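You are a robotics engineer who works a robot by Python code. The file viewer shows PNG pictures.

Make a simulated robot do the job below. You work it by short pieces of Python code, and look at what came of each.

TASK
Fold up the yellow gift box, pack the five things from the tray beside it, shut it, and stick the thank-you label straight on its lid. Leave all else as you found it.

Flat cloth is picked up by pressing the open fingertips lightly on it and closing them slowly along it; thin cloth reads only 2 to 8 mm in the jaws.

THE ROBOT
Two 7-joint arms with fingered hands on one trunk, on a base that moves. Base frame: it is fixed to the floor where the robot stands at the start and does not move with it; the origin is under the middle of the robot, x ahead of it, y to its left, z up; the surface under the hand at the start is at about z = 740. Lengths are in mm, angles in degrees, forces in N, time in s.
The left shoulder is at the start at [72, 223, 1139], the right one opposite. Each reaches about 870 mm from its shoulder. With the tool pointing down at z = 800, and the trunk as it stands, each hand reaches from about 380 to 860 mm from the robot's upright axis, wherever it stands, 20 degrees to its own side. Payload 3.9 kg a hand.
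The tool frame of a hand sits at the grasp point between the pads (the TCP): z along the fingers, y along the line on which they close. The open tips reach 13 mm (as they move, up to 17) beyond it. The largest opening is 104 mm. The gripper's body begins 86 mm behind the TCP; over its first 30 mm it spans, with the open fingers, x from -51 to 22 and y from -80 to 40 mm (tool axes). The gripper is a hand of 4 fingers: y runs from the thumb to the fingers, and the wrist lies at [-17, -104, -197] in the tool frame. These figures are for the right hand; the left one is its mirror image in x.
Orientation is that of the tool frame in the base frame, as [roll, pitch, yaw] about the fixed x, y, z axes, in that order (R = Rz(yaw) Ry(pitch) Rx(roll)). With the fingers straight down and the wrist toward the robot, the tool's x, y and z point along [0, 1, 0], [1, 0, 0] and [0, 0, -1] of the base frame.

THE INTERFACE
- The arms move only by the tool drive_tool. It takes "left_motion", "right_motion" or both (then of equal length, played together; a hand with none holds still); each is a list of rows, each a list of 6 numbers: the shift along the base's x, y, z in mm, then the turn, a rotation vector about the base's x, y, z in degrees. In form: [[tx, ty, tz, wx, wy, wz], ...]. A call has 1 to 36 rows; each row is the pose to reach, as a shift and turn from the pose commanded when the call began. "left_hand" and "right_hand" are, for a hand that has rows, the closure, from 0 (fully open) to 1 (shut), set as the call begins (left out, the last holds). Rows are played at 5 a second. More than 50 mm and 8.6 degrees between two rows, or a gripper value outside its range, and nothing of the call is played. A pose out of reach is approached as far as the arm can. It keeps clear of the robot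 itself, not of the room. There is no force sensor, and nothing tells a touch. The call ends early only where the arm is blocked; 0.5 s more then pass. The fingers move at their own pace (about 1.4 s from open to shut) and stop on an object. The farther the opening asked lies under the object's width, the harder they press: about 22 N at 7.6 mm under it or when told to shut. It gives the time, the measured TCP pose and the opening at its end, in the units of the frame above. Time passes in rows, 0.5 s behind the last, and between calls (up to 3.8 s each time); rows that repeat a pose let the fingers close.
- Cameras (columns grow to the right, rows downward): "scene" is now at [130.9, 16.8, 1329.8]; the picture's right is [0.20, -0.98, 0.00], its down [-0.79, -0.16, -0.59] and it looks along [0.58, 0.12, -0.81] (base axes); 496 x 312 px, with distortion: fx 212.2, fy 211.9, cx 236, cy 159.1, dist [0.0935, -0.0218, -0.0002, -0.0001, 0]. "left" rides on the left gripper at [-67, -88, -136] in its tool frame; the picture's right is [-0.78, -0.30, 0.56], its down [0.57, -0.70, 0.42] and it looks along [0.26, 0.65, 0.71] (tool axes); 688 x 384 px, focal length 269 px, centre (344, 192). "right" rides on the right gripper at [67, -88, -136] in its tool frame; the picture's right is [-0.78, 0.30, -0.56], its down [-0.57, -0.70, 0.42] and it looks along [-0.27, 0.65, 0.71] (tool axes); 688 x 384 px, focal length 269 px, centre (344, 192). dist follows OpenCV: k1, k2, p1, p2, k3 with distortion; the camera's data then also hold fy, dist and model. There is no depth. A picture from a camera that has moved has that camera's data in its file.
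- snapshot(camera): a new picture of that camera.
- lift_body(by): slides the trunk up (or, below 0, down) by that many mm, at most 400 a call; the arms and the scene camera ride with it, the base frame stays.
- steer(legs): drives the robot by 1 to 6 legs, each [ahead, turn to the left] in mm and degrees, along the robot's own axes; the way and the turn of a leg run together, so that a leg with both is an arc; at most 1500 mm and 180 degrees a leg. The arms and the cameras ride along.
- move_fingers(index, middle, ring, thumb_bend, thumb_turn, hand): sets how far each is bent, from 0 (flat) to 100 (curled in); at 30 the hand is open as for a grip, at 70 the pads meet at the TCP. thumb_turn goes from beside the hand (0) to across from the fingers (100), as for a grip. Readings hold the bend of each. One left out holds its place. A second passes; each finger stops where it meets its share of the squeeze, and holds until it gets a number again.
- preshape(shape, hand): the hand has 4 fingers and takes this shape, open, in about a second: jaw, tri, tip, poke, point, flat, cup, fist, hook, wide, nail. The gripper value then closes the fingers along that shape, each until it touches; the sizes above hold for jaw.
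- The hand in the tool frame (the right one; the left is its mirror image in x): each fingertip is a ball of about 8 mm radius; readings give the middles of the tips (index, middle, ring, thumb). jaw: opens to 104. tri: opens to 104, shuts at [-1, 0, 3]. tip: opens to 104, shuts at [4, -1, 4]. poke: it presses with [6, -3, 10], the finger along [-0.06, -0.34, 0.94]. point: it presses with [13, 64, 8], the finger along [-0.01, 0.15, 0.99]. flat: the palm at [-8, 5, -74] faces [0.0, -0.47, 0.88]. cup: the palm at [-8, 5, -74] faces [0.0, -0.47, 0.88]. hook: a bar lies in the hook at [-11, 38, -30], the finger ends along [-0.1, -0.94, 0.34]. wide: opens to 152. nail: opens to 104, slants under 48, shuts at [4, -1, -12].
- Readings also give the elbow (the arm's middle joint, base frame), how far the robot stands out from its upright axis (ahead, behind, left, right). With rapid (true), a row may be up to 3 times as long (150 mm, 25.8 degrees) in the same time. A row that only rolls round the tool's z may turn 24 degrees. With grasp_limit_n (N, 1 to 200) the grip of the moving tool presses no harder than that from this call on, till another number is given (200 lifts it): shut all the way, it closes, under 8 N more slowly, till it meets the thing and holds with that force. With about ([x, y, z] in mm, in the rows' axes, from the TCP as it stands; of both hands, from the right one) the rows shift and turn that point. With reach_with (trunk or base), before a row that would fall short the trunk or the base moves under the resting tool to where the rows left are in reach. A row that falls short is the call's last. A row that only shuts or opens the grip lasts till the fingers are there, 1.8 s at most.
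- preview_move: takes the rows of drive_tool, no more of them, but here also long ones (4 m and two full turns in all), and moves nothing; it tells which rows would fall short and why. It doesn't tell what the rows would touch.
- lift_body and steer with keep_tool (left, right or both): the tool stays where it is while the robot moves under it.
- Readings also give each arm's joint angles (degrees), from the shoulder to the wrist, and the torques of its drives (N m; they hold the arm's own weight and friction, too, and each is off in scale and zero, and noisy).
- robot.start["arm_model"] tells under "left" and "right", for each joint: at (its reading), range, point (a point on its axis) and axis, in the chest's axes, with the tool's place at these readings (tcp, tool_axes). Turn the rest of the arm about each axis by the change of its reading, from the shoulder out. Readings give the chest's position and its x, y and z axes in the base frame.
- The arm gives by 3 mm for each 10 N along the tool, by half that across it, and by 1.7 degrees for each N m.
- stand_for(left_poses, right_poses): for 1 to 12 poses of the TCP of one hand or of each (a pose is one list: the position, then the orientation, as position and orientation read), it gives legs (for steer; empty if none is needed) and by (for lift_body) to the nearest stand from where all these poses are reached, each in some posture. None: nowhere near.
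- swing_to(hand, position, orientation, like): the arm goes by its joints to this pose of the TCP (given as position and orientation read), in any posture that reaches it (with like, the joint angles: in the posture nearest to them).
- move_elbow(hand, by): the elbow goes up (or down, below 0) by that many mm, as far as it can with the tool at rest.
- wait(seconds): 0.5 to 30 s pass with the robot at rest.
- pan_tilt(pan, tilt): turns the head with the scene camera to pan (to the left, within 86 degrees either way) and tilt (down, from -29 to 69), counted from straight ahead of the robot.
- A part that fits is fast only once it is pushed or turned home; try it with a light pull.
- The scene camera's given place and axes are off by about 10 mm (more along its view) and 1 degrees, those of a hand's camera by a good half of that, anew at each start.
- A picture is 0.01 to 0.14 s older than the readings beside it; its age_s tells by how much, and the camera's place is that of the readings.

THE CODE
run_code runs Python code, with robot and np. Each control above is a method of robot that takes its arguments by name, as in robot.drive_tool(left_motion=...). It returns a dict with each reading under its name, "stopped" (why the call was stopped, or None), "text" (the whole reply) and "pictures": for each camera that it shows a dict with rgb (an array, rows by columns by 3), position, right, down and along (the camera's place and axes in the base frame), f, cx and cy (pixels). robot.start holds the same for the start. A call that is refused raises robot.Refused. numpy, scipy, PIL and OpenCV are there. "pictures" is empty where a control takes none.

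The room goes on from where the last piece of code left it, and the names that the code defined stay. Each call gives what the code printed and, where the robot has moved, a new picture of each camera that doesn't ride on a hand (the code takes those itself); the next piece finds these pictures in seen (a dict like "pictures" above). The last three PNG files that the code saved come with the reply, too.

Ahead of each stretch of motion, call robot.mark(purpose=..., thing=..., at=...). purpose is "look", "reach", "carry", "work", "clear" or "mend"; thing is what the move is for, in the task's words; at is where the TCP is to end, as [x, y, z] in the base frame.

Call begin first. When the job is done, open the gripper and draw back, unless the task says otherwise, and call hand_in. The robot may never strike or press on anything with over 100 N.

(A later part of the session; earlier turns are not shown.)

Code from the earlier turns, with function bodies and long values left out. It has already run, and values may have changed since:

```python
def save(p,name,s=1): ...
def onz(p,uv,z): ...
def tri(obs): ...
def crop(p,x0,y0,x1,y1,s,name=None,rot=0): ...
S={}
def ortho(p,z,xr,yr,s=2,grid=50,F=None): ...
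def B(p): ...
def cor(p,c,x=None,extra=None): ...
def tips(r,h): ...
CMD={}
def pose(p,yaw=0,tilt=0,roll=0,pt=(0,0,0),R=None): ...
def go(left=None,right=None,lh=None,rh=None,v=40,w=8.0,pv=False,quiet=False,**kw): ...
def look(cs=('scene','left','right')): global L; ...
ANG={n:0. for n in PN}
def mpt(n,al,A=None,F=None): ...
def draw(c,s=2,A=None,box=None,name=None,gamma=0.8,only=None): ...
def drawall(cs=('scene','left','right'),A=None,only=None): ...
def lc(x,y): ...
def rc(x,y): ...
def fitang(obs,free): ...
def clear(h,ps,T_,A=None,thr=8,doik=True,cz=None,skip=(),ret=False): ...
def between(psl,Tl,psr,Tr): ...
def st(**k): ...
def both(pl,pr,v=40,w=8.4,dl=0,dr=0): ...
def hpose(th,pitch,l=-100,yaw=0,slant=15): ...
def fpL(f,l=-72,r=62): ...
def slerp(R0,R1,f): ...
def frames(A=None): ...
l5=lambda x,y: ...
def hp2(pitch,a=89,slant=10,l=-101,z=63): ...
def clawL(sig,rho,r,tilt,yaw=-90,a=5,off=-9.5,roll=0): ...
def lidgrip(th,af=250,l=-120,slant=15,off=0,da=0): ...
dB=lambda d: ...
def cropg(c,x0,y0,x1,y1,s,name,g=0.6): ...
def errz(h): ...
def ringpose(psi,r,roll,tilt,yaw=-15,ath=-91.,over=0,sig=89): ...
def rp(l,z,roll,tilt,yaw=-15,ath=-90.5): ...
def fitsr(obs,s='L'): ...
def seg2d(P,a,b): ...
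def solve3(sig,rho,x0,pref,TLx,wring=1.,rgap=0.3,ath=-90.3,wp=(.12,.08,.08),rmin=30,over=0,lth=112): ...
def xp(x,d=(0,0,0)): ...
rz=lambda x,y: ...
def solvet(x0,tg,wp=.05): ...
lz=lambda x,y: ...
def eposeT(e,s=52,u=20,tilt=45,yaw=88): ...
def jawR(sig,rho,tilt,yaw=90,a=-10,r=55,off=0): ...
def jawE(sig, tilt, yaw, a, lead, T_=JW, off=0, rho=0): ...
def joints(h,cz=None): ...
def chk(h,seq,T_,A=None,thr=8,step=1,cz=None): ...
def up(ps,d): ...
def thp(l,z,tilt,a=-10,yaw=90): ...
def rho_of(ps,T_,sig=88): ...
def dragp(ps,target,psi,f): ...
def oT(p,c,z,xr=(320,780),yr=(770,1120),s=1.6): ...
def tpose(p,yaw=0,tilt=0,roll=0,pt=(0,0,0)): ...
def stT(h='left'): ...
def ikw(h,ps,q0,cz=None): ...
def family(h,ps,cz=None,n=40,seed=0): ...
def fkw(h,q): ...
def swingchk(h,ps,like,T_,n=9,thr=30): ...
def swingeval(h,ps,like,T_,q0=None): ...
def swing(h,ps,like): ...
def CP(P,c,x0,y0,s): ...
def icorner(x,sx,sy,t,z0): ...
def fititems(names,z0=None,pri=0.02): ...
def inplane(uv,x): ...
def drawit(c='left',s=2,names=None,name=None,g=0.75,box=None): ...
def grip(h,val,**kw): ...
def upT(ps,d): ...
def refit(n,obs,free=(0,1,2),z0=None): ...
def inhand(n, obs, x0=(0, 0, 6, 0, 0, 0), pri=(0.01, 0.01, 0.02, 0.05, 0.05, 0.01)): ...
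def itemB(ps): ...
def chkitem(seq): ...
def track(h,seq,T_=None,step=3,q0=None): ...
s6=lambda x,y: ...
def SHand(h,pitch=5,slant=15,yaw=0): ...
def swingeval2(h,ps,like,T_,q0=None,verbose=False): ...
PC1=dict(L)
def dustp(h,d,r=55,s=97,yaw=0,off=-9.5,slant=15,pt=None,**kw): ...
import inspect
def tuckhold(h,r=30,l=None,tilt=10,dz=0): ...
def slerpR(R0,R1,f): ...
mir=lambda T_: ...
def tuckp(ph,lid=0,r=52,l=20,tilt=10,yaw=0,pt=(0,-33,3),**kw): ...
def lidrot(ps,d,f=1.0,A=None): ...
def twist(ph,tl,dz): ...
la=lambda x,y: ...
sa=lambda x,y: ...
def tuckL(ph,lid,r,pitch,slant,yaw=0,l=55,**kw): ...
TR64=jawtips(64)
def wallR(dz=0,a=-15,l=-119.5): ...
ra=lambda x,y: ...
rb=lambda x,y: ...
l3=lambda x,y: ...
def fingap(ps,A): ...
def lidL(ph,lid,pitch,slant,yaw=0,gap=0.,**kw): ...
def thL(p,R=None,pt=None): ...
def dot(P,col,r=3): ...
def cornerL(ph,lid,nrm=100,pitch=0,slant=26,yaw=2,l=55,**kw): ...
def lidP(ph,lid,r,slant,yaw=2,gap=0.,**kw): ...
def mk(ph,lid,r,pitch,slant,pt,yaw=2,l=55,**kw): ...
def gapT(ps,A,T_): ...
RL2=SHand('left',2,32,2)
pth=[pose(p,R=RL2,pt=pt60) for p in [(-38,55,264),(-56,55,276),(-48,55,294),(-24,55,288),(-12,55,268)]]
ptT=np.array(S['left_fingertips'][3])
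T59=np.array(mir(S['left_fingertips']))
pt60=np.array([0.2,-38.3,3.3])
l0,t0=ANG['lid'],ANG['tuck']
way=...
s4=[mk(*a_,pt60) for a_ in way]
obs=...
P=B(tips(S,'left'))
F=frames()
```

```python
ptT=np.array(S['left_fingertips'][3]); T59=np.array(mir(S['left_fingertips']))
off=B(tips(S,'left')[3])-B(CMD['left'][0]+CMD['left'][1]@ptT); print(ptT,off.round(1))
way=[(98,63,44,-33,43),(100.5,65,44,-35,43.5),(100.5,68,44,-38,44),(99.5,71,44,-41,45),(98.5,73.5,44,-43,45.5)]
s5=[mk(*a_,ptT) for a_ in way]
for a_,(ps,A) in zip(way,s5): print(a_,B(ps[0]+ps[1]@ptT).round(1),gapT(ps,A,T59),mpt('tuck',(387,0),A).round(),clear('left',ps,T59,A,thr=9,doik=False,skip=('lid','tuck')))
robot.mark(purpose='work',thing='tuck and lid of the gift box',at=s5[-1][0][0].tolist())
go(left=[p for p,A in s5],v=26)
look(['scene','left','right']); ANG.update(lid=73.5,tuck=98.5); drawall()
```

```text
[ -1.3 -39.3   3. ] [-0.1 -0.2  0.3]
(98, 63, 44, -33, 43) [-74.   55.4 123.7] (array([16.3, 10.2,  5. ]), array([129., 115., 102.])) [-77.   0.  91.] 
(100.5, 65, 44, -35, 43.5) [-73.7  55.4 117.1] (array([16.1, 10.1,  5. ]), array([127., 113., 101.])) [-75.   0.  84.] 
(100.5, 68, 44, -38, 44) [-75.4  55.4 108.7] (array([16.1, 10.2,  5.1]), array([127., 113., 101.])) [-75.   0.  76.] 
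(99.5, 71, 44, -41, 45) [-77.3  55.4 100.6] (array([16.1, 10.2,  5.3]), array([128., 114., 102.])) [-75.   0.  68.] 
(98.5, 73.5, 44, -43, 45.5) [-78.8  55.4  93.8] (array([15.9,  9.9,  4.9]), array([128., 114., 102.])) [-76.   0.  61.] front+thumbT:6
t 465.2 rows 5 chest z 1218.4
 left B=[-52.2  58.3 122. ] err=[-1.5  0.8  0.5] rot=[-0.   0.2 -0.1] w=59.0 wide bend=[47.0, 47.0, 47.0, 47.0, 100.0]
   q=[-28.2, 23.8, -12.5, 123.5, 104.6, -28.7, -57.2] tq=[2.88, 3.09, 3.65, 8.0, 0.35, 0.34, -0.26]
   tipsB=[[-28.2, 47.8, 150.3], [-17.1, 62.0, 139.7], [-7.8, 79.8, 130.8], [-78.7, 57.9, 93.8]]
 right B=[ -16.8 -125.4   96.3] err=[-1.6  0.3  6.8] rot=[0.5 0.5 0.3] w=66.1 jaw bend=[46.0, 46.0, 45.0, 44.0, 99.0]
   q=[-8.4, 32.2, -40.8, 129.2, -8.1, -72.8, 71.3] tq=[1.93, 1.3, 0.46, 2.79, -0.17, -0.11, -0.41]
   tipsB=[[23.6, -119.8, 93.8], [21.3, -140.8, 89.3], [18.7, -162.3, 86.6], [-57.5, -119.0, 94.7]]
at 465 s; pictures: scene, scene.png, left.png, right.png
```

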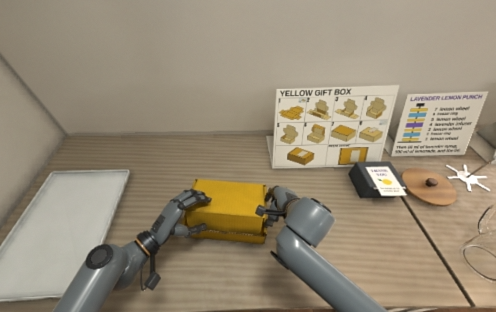

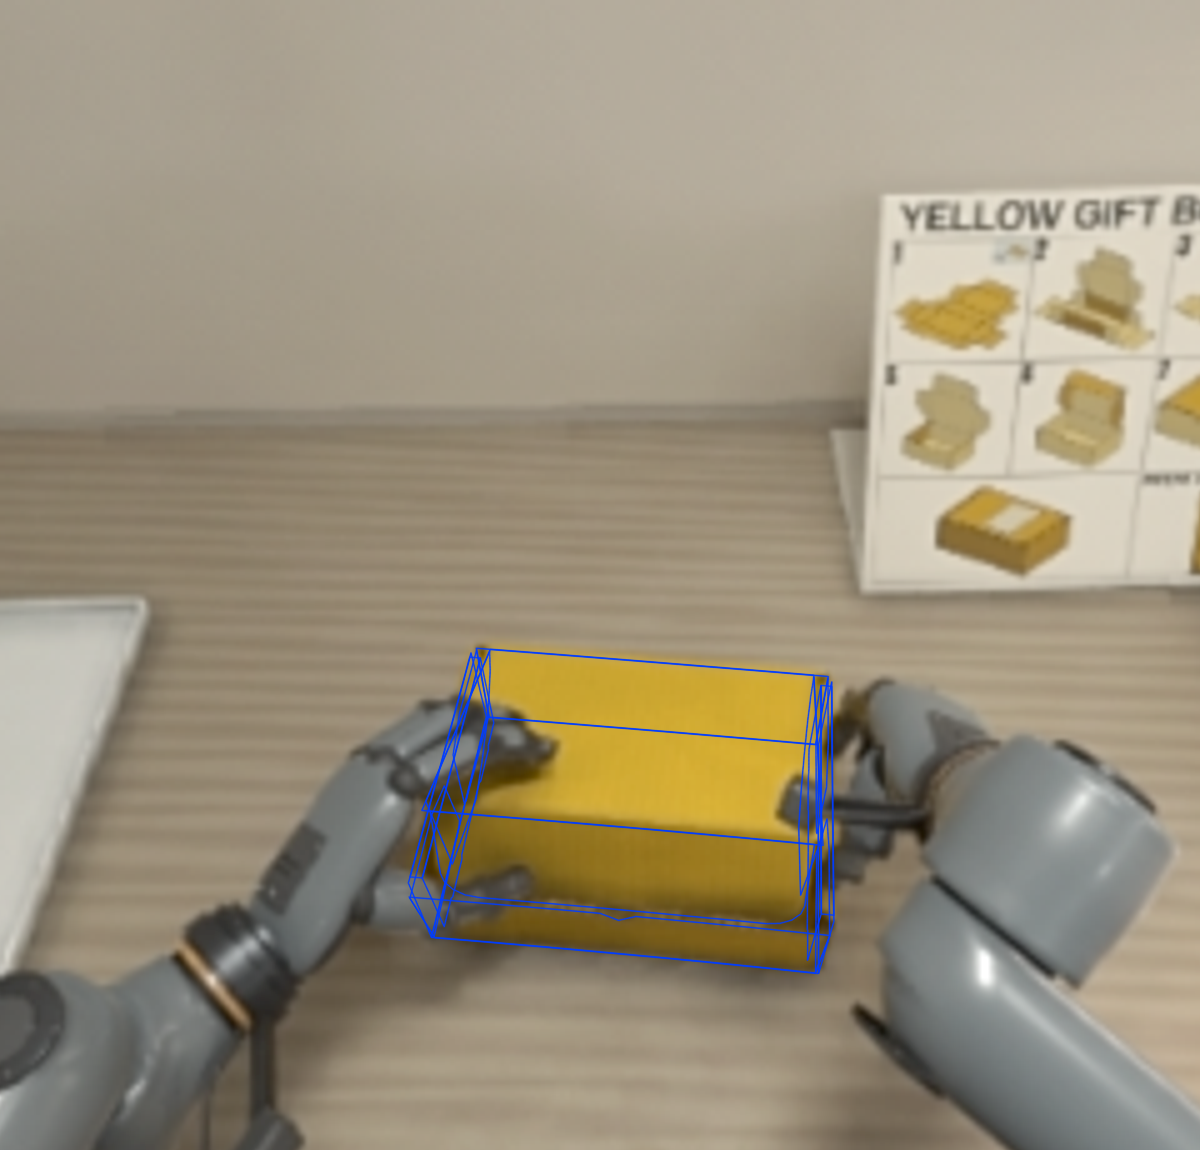

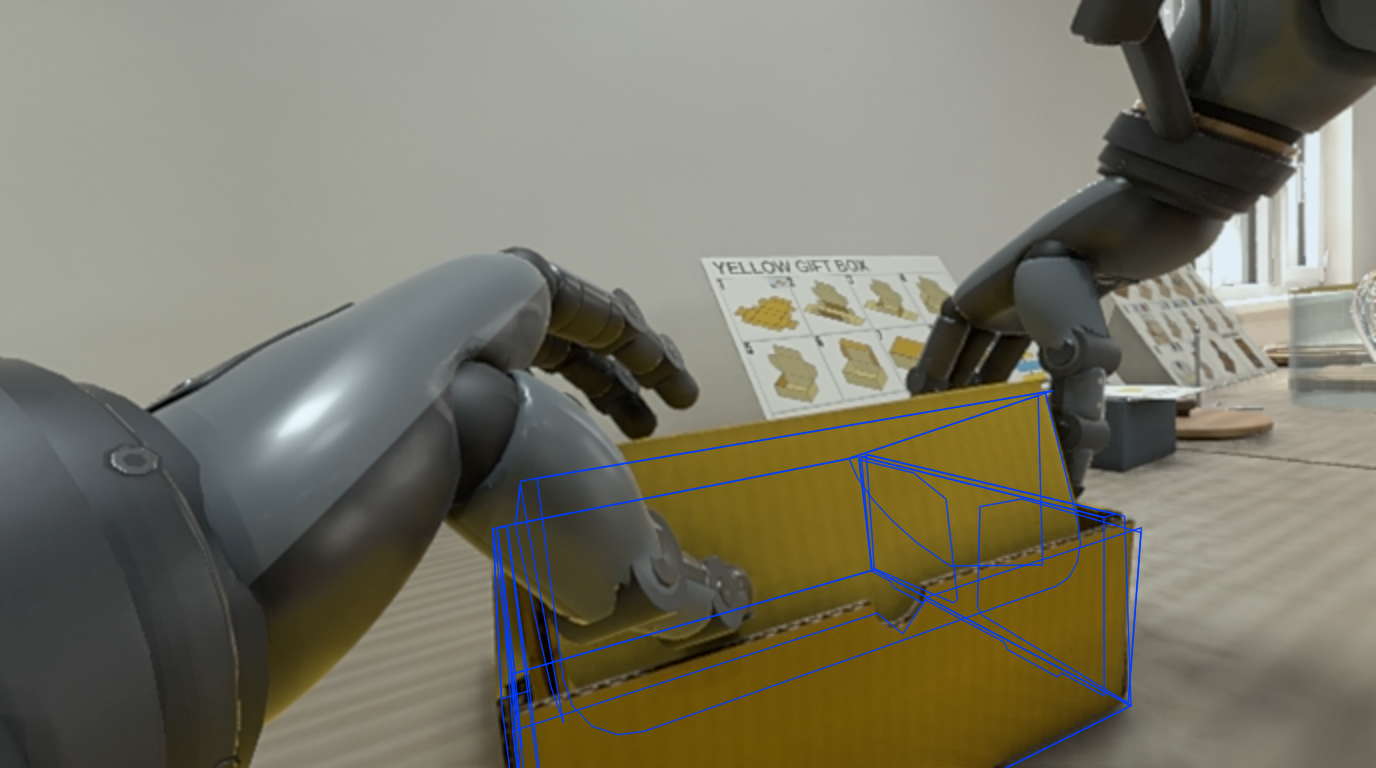

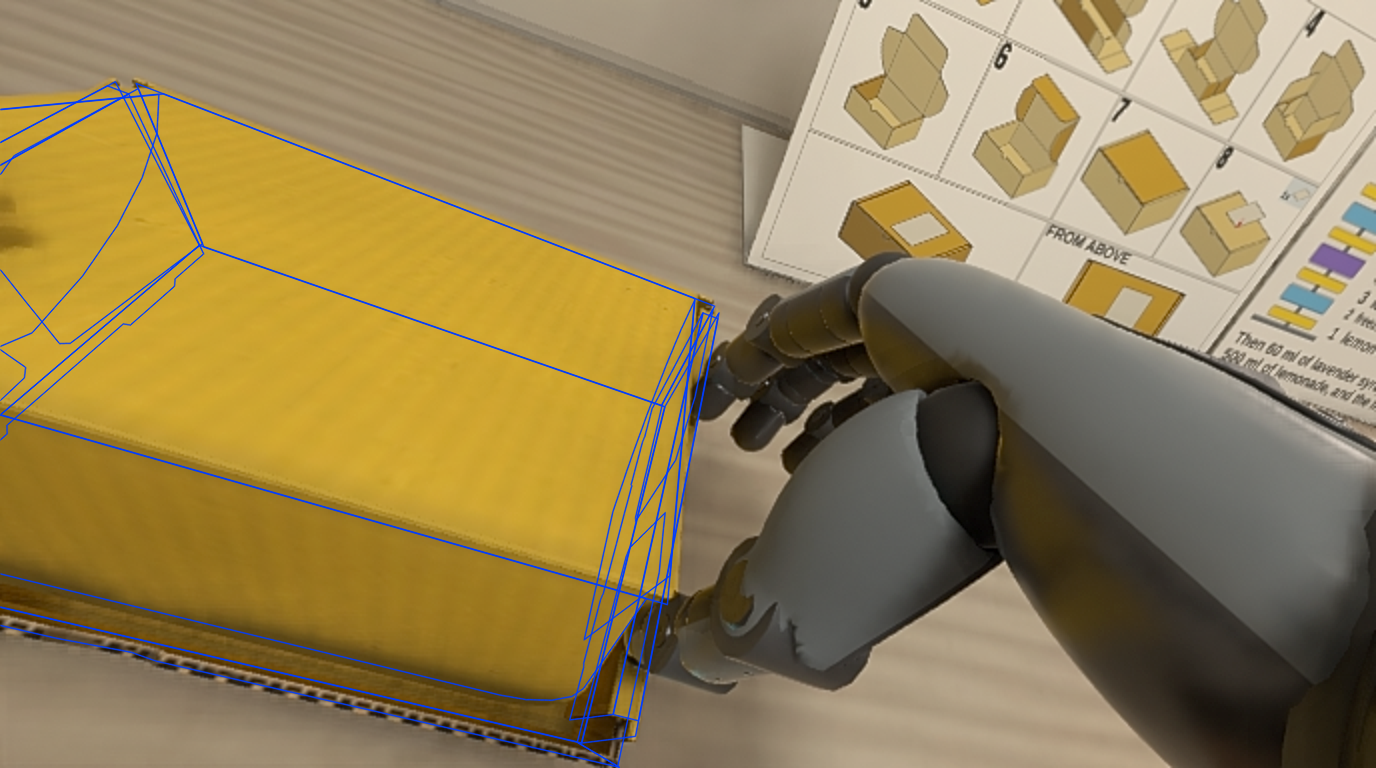

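```python
ANG.update(lid=72.)
FL=np.array(S['left_fingertips']); T59=np.array(mir(FL))
def ringP(p,pitch,slant,yaw=2):
    R=SHand('left',pitch,slant,yaw); ps=pose(p,R=R,pt=FL[2]); z=(FL[:3]@R.T)[:,2]; return (ps[0]+[0,0,z[2]-z.min()],R)
way=[((-15,79.5,132.5),-42,47),((-27,79,132.5),-39,52),((-33,78,123),-36,59),((-37,77,112),-33,67),((-39,76,102),-30,75),((-40,75,94),-28,83),((-40,75,89.5),-27,86)]
s6=[ringP(*a_) for a_ in way]; q=np.array(S['left_joint angles'])
for ps in s6:
    P=B(FL@ps[1].T+ps[0]); d=P[:3,[0,2]]-[85.2,81]; ab=max(90-np.degrees(np.arctan2(d[:,1],-d[:,0])-np.arcsin(9.5/np.linalg.norm(d,axis=1)))); q,e,_=ikw('left',ps,q)
    print(P[[0,2,3]].round().tolist(),'lid abs',round(ab,1),q.round(),clear('left',ps,T59,st(lid=ab+4,tuck=90),thr=9,doik=False,skip=('lid',)),between(ps,T59,CMD['right'],TR64))
```

```text
[[-35.0, 47.0, 152.0], [-15.0, 80.0, 132.0], [-86.0, 57.0, 96.0]] lid abs 67.6 [-30.  25. -14. 126. 102. -26. -55.] front+thumbT:6 tuck-thumbT:-1 hands indexT/cam:145
[[-44.0, 44.0, 150.0], [-27.0, 79.0, 132.0], [-98.0, 55.0, 98.0]] lid abs 69.8 [-35.  22. -17. 132.  79. -24. -41.]  hands indexM/cam:139
[[-46.0, 40.0, 138.0], [-33.0, 78.0, 123.0], [-104.0, 52.0, 89.0]] lid abs 74.8 [-40.  10. -20. 133.  56. -28. -34.]  hands indexP/cam:137
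[[-46.0, 37.0, 123.0], [-37.0, 77.0, 112.0], [-108.0, 49.0, 79.0]] lid abs 80.1 [-45.  -1. -24. 133.  37. -30. -33.]  hands indexP/cam:132
[[-45.0, 34.0, 108.0], [-39.0, 76.0, 102.0], [-109.0, 47.0, 69.0]] lid abs 84.7 [-50. -12. -29. 132.  21. -31. -35.]  hands indexP/cam:125
[[-43.0, 32.0, 96.0], [-40.0, 75.0, 95.0], [-109.0, 46.0, 60.0]] lid abs 88.4 [-55. -20. -34. 129.   8. -27. -38.]  hands cam/forearm:111
[[-42.0, 32.0, 91.0], [-40.0, 75.0, 92.0], [-109.0, 46.0, 57.0]] lid abs 90.5 [-55. -20. -36. 126.  -1. -24. -31.]  hands forearm/forearm:103
at 465 s; pictures: none, as the robot has not moved
```

```python
way=[((-15,79.5,132.5),-42,47,2),((-27,79,132.5),-39,52,4),((-32,78,123),-35,58,8),((-35,77,112),-31,64,12),((-36,76,102),-28,71,16),((-36,75,95),-26,78,19),((-36,75,90),-24,83,21)]
s6=[ringP(*a_) for a_ in way]; q=np.array(S['left_joint angles'])
for ps in s6: q,e,_=ikw('left',ps,q); print(B(FL@ps[1].T+ps[0]).round().tolist(),q.round())
sl,sr=both(s6,[wallR(-1),wallR(8,l=-124),wallR(30,l=-140)],v=30,w=8.55,dr=4)
print(len(sl)); go(left=sl,right=sr,v=50,w=8.55,pv=True)
robot.mark(purpose='work',thing='lid of the gift box',at=s6[-1][0].tolist())
go(left=sl,right=sr,v=50,w=8.55)
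look(['scene','left','right']); ANG.update(lid=94.,tuck=85.); drawall()
```

```text
[[-35.0, 47.0, 152.0], [-24.0, 61.0, 141.0], [-15.0, 80.0, 132.0], [-86.0, 57.0, 96.0]] [-30.  25. -14. 126. 102. -26. -55.]
[[-45.0, 45.0, 150.0], [-35.0, 60.0, 140.0], [-27.0, 79.0, 132.0], [-99.0, 57.0, 98.0]] [-33.  25. -17. 131.  83. -23. -42.]
[[-49.0, 42.0, 139.0], [-40.0, 58.0, 129.0], [-32.0, 78.0, 123.0], [-106.0, 60.0, 91.0]] [-35.  20. -18. 133.  65. -29. -31.]
[[-52.0, 40.0, 125.0], [-43.0, 57.0, 117.0], [-35.0, 77.0, 112.0], [-111.0, 63.0, 83.0]] [-35.  16. -19. 134.  51. -34. -26.]
[[-53.0, 38.0, 111.0], [-44.0, 56.0, 105.0], [-36.0, 76.0, 102.0], [-113.0, 66.0, 73.0]] [-36.  13. -22. 133.  40. -38. -25.]
[[-53.0, 36.0, 99.0], [-44.0, 54.0, 95.0], [-36.0, 75.0, 95.0], [-113.0, 68.0, 65.0]] [-36.  10. -24. 133.  30. -39. -25.]
[[-53.0, 36.0, 92.0], [-44.0, 54.0, 90.0], [-36.0, 75.0, 91.0], [-113.0, 71.0, 61.0]] [-37.   7. -26. 132.  22. -40. -25.]
7
7 rows: every row is in reach
left fingertips at the last pose, as now bent (base frame): [[556.0, 387.0, 832.0], [570.0, 403.0, 829.0], [583.0, 421.0, 830.0], [508.0, 438.0, 800.0]]
right fingertips at the last pose, as now bent (base frame): [[581.0, 197.0, 861.0], [573.0, 178.0, 856.0], [564.0, 158.0, 854.0], [504.0, 221.0, 861.0]]
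t 467.8 rows 7 chest z 1219.5
 left B=[-79.5  58.6  80.5] err=[2.1 0.8 0.8] rot=[-0.3 -0.2 -0.1] w=60.3 wide bend=[47.0, 47.0, 47.0, 47.0, 100.0]
   q=[-35.4, 12.6, -27.5, 132.4, 20.3, -37.1, -18.8] tq=[-0.03, 1.04, 0.92, 8.34, -0.34, 0.56, -0.07]
   tipsB=[[-50.6, 36.6, 93.5], [-41.5, 55.3, 91.0], [-34.3, 75.7, 92.2], [-111.6, 70.9, 61.6]]
 right B=[ -15.  -146.1  124.5] err=[ 0.4 -0.5  0.5] rot=[0.2 0.  0.2] w=64.6 jaw bend=[45.0, 46.0, 45.0, 45.0, 100.0]
   q=[-9.7, 34.5, -37.2, 134.5, -5.3, -75.6, 69.1] tq=[5.68, 0.38, 2.42, 6.96, -1.29, 0.7, -0.13]
   tipsB=[[26.4, -141.1, 122.4], [23.1, -161.7, 117.8], [20.4, -183.1, 115.3], [-55.8, -139.6, 122.5]]
at 468 s; pictures: scene, scene.png, left.png, right.png
```

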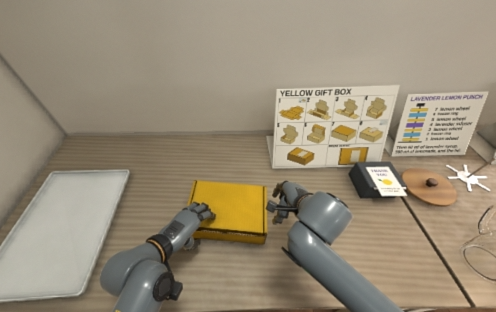

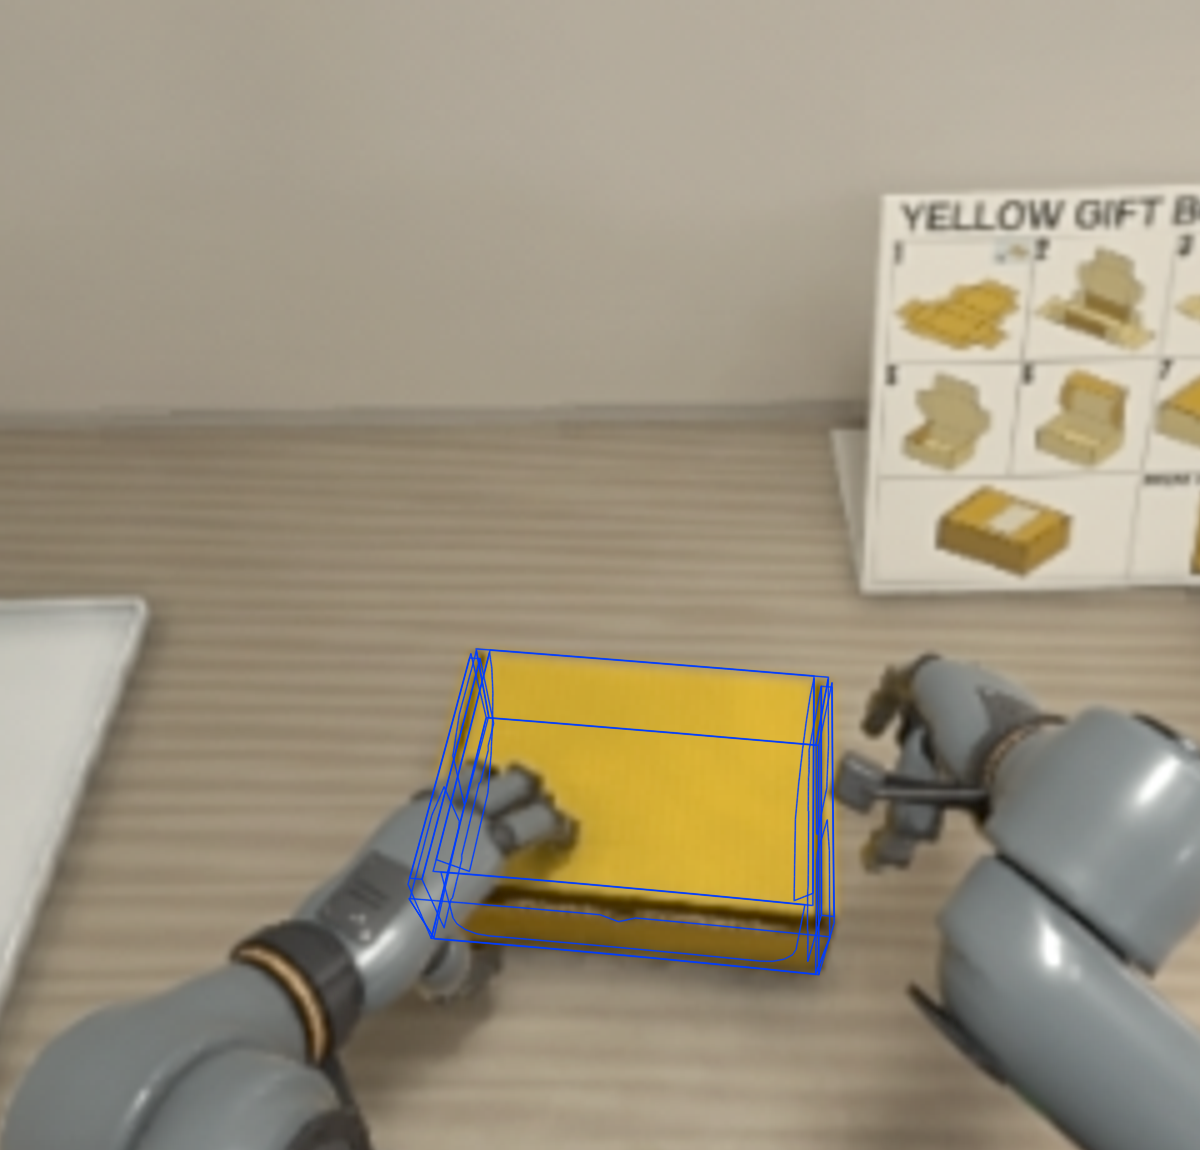

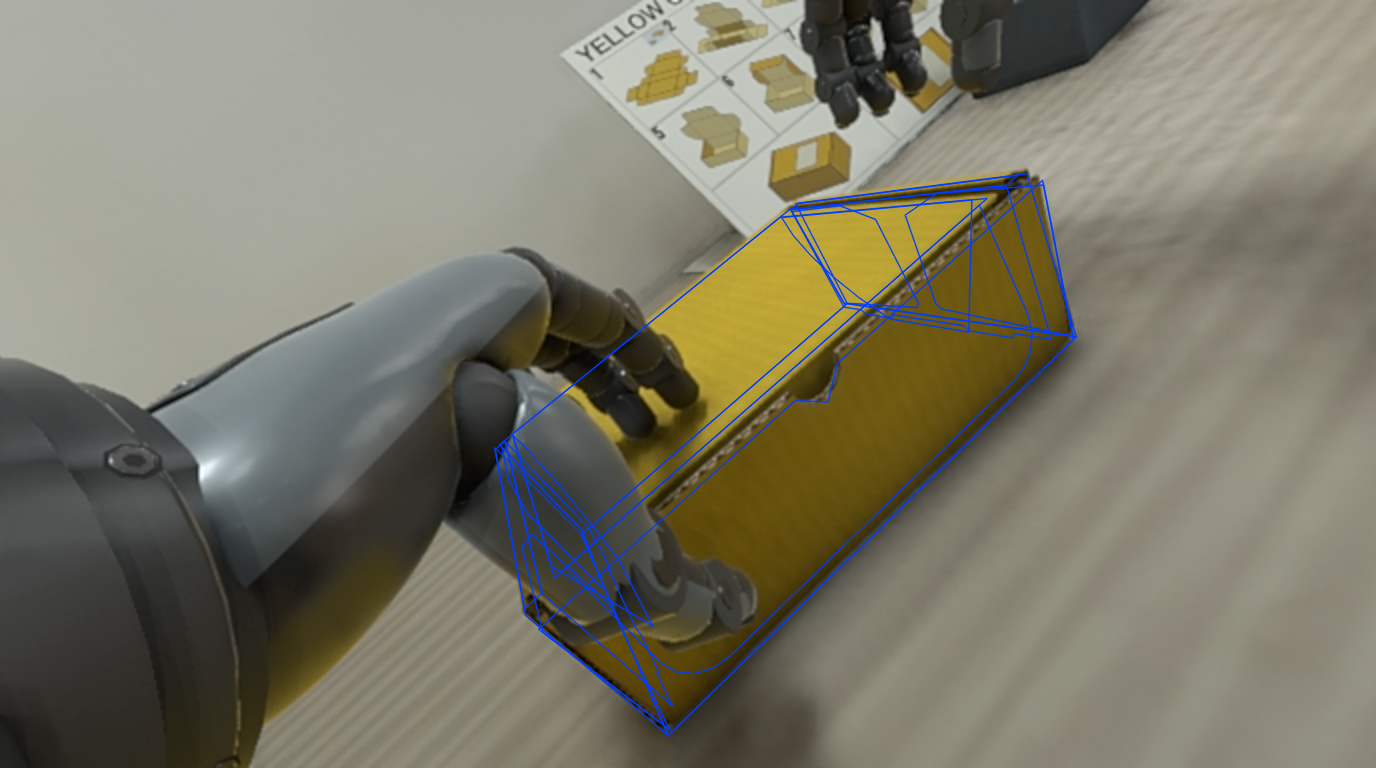

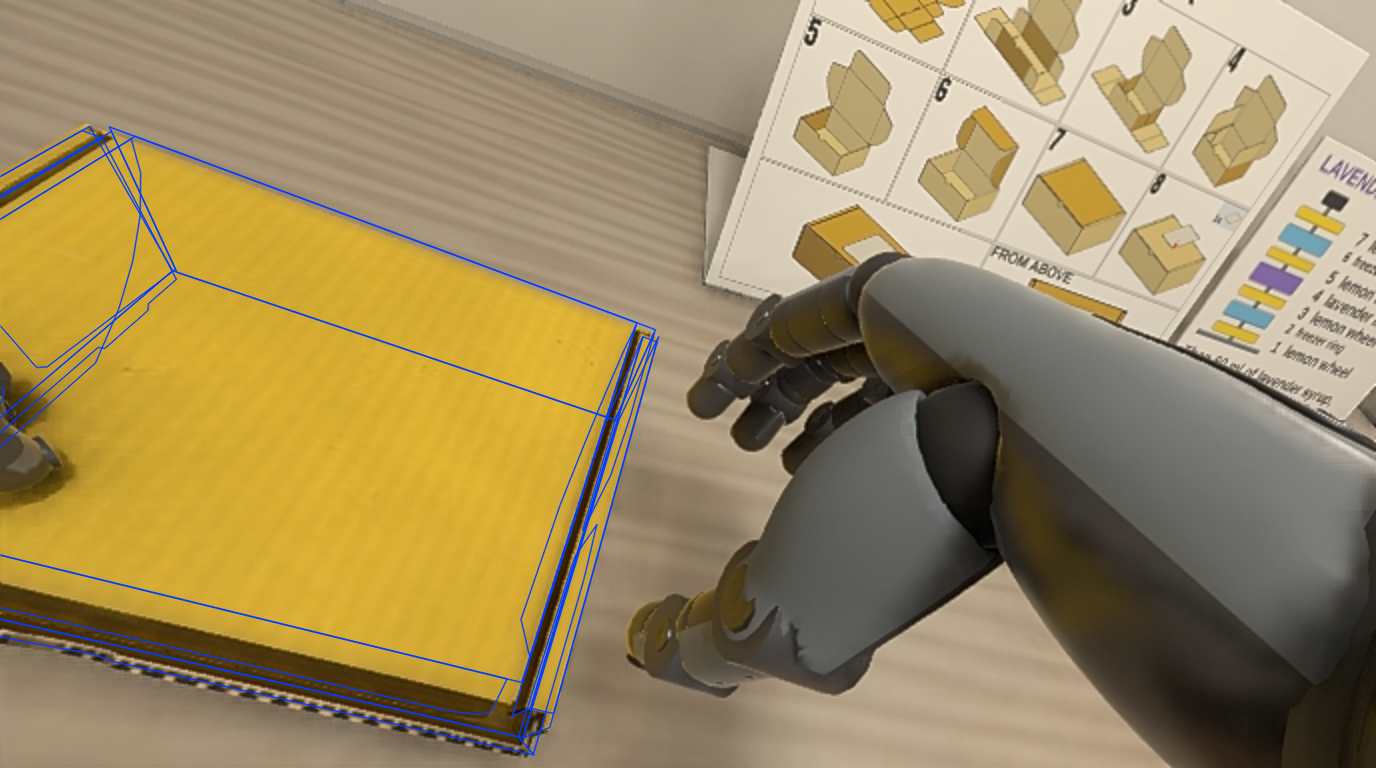

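```python
c0=CMD['left']
robot.mark(purpose='work',thing='lid of the gift box',at=up(c0,(0,0,-7))[0].tolist())
go(left=[(*up(c0,(-1,0,-7)),2.5)])
look(['left','right']); Lp={k:v for k,v in L.items()}; save(np.array(crop(L['left'],240,70,560,384,3)),'p.png')
robot.mark(purpose='clear',thing='lid of the gift box',at=up(c0,(0,0,22))[0].tolist())
go(left=[(*up(c0,(-1,0,2)),5),(*up(c0,(-3,2,22)),12)])
look(['scene','left','right']); save(np.array(crop(L['left'],240,70,560,384,3)),'q.png'); save(np.array(crop(L['right'],0,40,360,384,3)),'r.png')
```

```text
t 468.9 rows 3 chest z 1218.6
 left B=[-82.1  58.   78.8] err=[0.5 0.2 6.1] rot=[ 0.  -0.9  0.3] w=60.7 wide bend=[47.0, 46.0, 47.0, 47.0, 100.0]
   q=[-35.8, 12.8, -27.7, 131.9, 20.1, -35.6, -19.4] tq=[-2.8, 2.6, 0.66, 4.07, -0.21, -0.8, -0.16]
   tipsB=[[-53.3, 36.0, 92.0], [-42.3, 54.1, 90.9], [-37.2, 75.2, 91.2], [-114.1, 70.2, 59.6]]
 right B=[ -16.1 -146.3  122.8] err=[-0.7 -0.7 -1.2] rot=[ 0.2 -0.2  0.2] w=64.6 jaw bend=[45.0, 46.0, 45.0, 45.0, 100.0]
   q=[-9.7, 34.5, -37.2, 134.5, -5.3, -75.5, 69.1] tq=[5.45, 0.72, 2.67, 7.05, -1.26, 0.66, -0.13]
   tipsB=[[25.3, -141.4, 120.8], [22.0, -161.9, 116.3], [19.4, -183.4, 113.7], [-56.8, -139.8, 120.7]]
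t 470.1 rows 4 chest z 1218.7
 left B=[-84.2  61.9 102.8] err=[0.4 2.1 1.1] rot=[0.1 0.1 0. ] w=59.6 wide bend=[47.0, 47.0, 47.0, 47.0, 100.0]
   q=[-36.4, 12.8, -27.7, 136.5, 18.1, -40.6, -17.0] tq=[0.41, 1.02, 0.48, 9.23, -0.24, 0.74, -0.11]
   tipsB=[[-55.2, 39.9, 115.4], [-45.8, 59.1, 114.4], [-39.0, 79.0, 114.4], [-116.5, 74.3, 84.2]]
 right B=[ -16.4 -145.5  122.8] err=[-1.   0.2 -1.2] rot=[ 0.3 -0.1  0.3] w=64.6 jaw bend=[45.0, 46.0, 45.0, 45.0, 100.0]
   q=[-9.7, 34.5, -37.2, 134.5, -5.3, -75.6, 69.1] tq=[5.44, 0.7, 2.57, 6.95, -1.26, 0.66, -0.13]
   tipsB=[[25.1, -140.4, 120.8], [21.8, -161.0, 116.2], [19.2, -182.4, 113.6], [-57.1, -139.0, 120.8]]
at 470 s; pictures: scene, right.png, q.png, r.png
```

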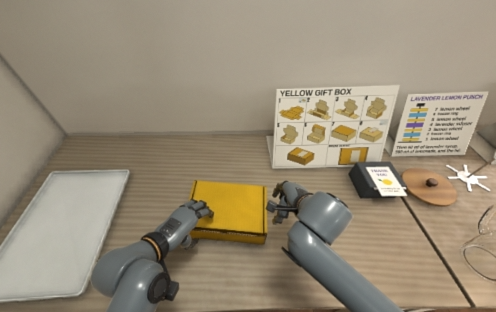

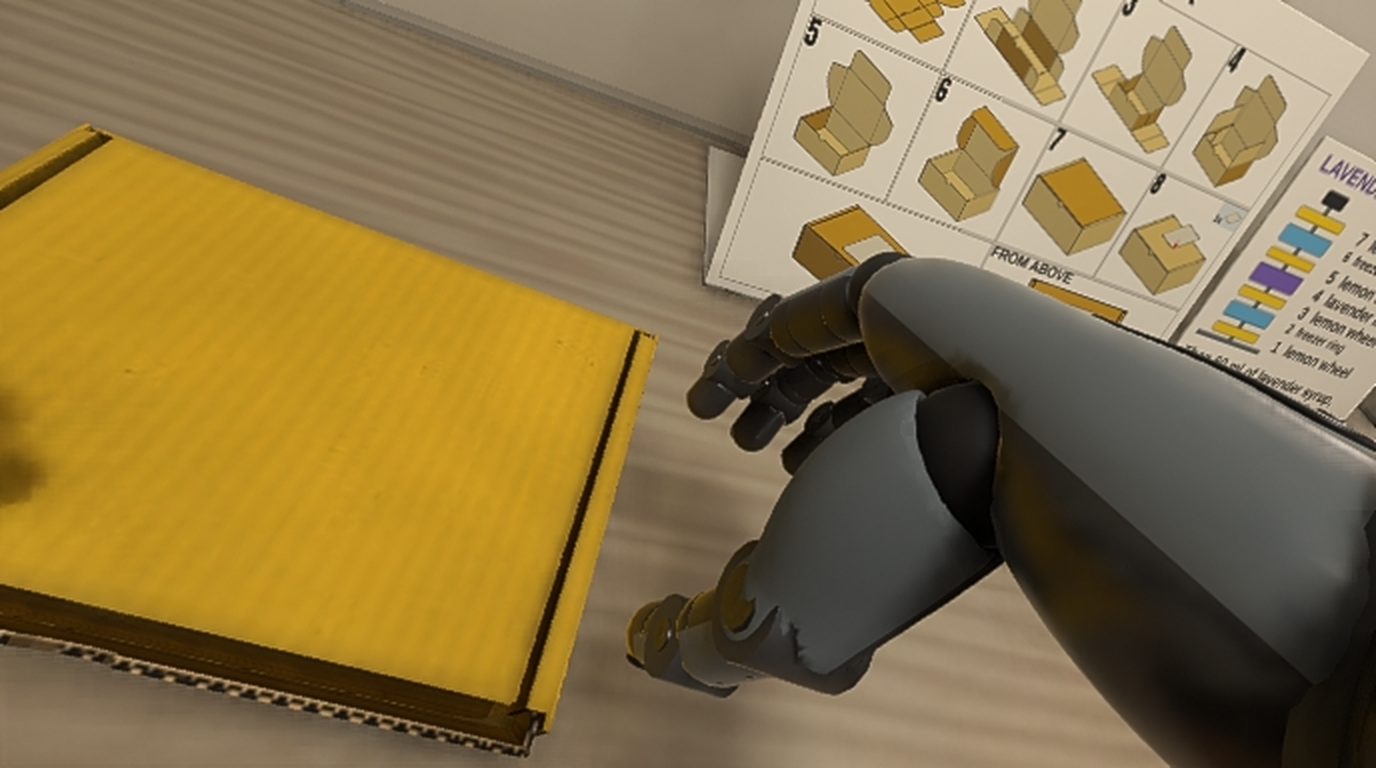

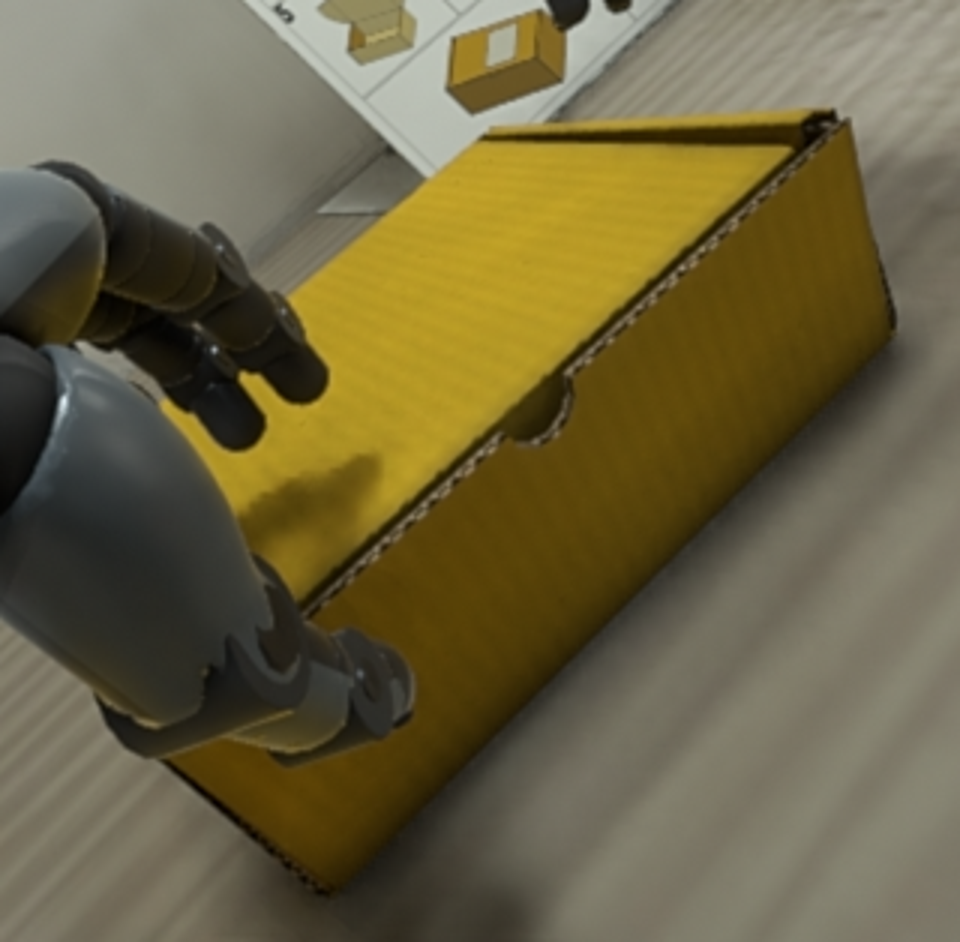

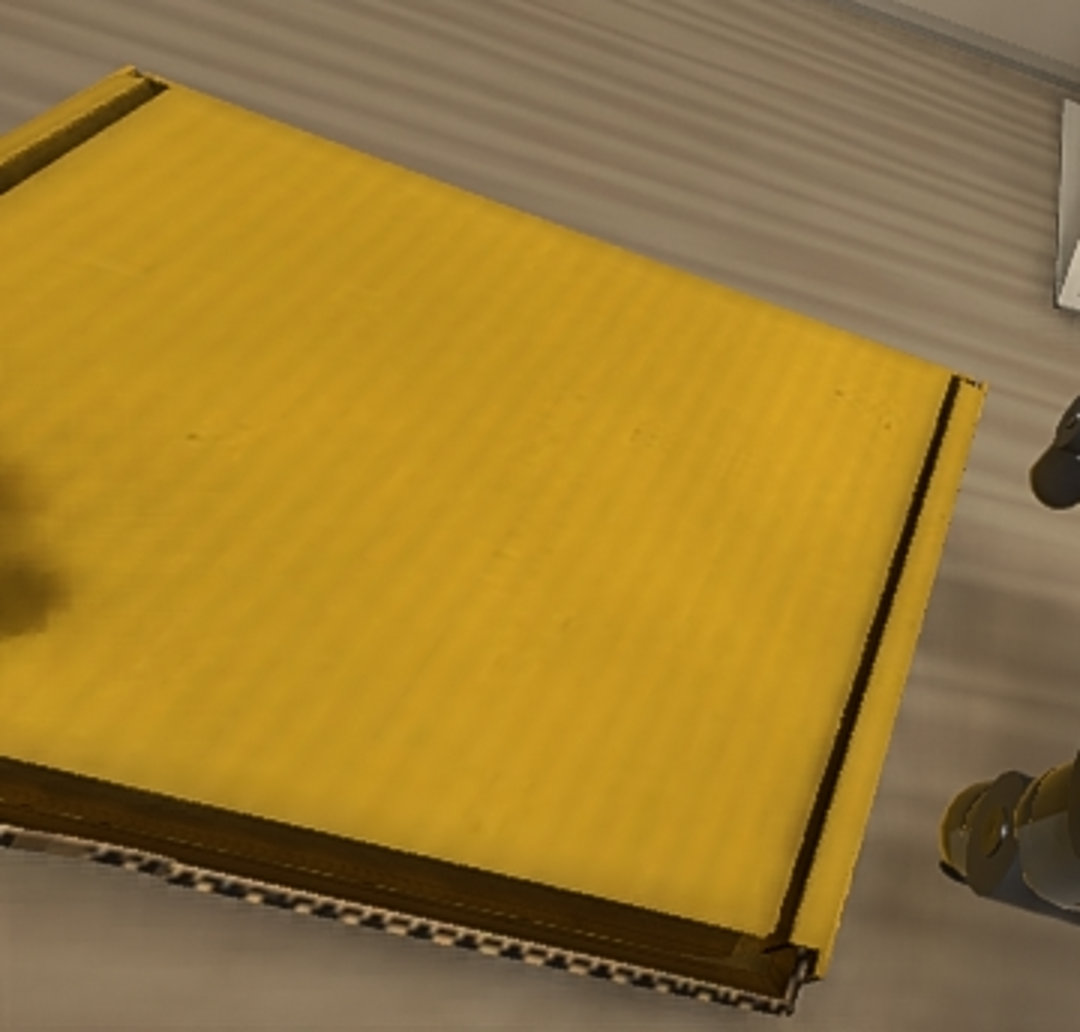

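```python
cropg('scene',335,145,425,215,13,'a.png',0.8)
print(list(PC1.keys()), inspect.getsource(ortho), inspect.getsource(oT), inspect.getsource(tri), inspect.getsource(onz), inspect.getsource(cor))
save(np.array(crop(PC1['left'],520,0,688,120,8)),'b.png')
cropg('right',480,60,688,200,6,'c.png',0.9)
```

```text
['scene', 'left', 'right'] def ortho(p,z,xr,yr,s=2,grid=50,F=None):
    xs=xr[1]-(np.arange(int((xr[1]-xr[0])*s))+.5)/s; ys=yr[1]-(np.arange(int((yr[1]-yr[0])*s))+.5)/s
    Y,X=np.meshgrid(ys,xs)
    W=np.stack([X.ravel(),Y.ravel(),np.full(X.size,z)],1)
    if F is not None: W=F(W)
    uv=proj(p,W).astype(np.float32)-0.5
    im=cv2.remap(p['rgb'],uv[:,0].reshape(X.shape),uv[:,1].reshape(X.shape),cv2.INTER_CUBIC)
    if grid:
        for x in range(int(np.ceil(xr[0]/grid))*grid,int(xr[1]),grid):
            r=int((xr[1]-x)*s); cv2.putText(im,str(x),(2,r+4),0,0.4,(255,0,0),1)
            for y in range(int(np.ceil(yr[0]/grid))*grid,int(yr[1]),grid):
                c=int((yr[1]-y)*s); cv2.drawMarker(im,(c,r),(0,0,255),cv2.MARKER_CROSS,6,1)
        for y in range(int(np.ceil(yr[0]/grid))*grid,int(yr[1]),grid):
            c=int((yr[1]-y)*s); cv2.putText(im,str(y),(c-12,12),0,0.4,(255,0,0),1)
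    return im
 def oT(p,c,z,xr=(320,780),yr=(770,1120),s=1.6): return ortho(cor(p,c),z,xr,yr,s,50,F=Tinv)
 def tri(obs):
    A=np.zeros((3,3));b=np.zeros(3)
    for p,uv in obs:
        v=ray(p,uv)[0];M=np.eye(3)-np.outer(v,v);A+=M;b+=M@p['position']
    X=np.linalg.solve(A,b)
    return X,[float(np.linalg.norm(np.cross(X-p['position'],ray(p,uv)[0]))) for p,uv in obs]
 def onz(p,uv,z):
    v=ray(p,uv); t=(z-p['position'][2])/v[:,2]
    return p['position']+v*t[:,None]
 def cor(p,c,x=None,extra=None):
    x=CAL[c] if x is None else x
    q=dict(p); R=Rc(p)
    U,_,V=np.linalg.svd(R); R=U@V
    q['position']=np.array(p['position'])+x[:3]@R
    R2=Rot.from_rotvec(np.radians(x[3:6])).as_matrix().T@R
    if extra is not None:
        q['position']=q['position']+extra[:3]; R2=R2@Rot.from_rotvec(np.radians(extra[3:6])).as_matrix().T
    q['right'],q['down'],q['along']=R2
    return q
at 470 s; pictures: a.png, b.png, c.png
```

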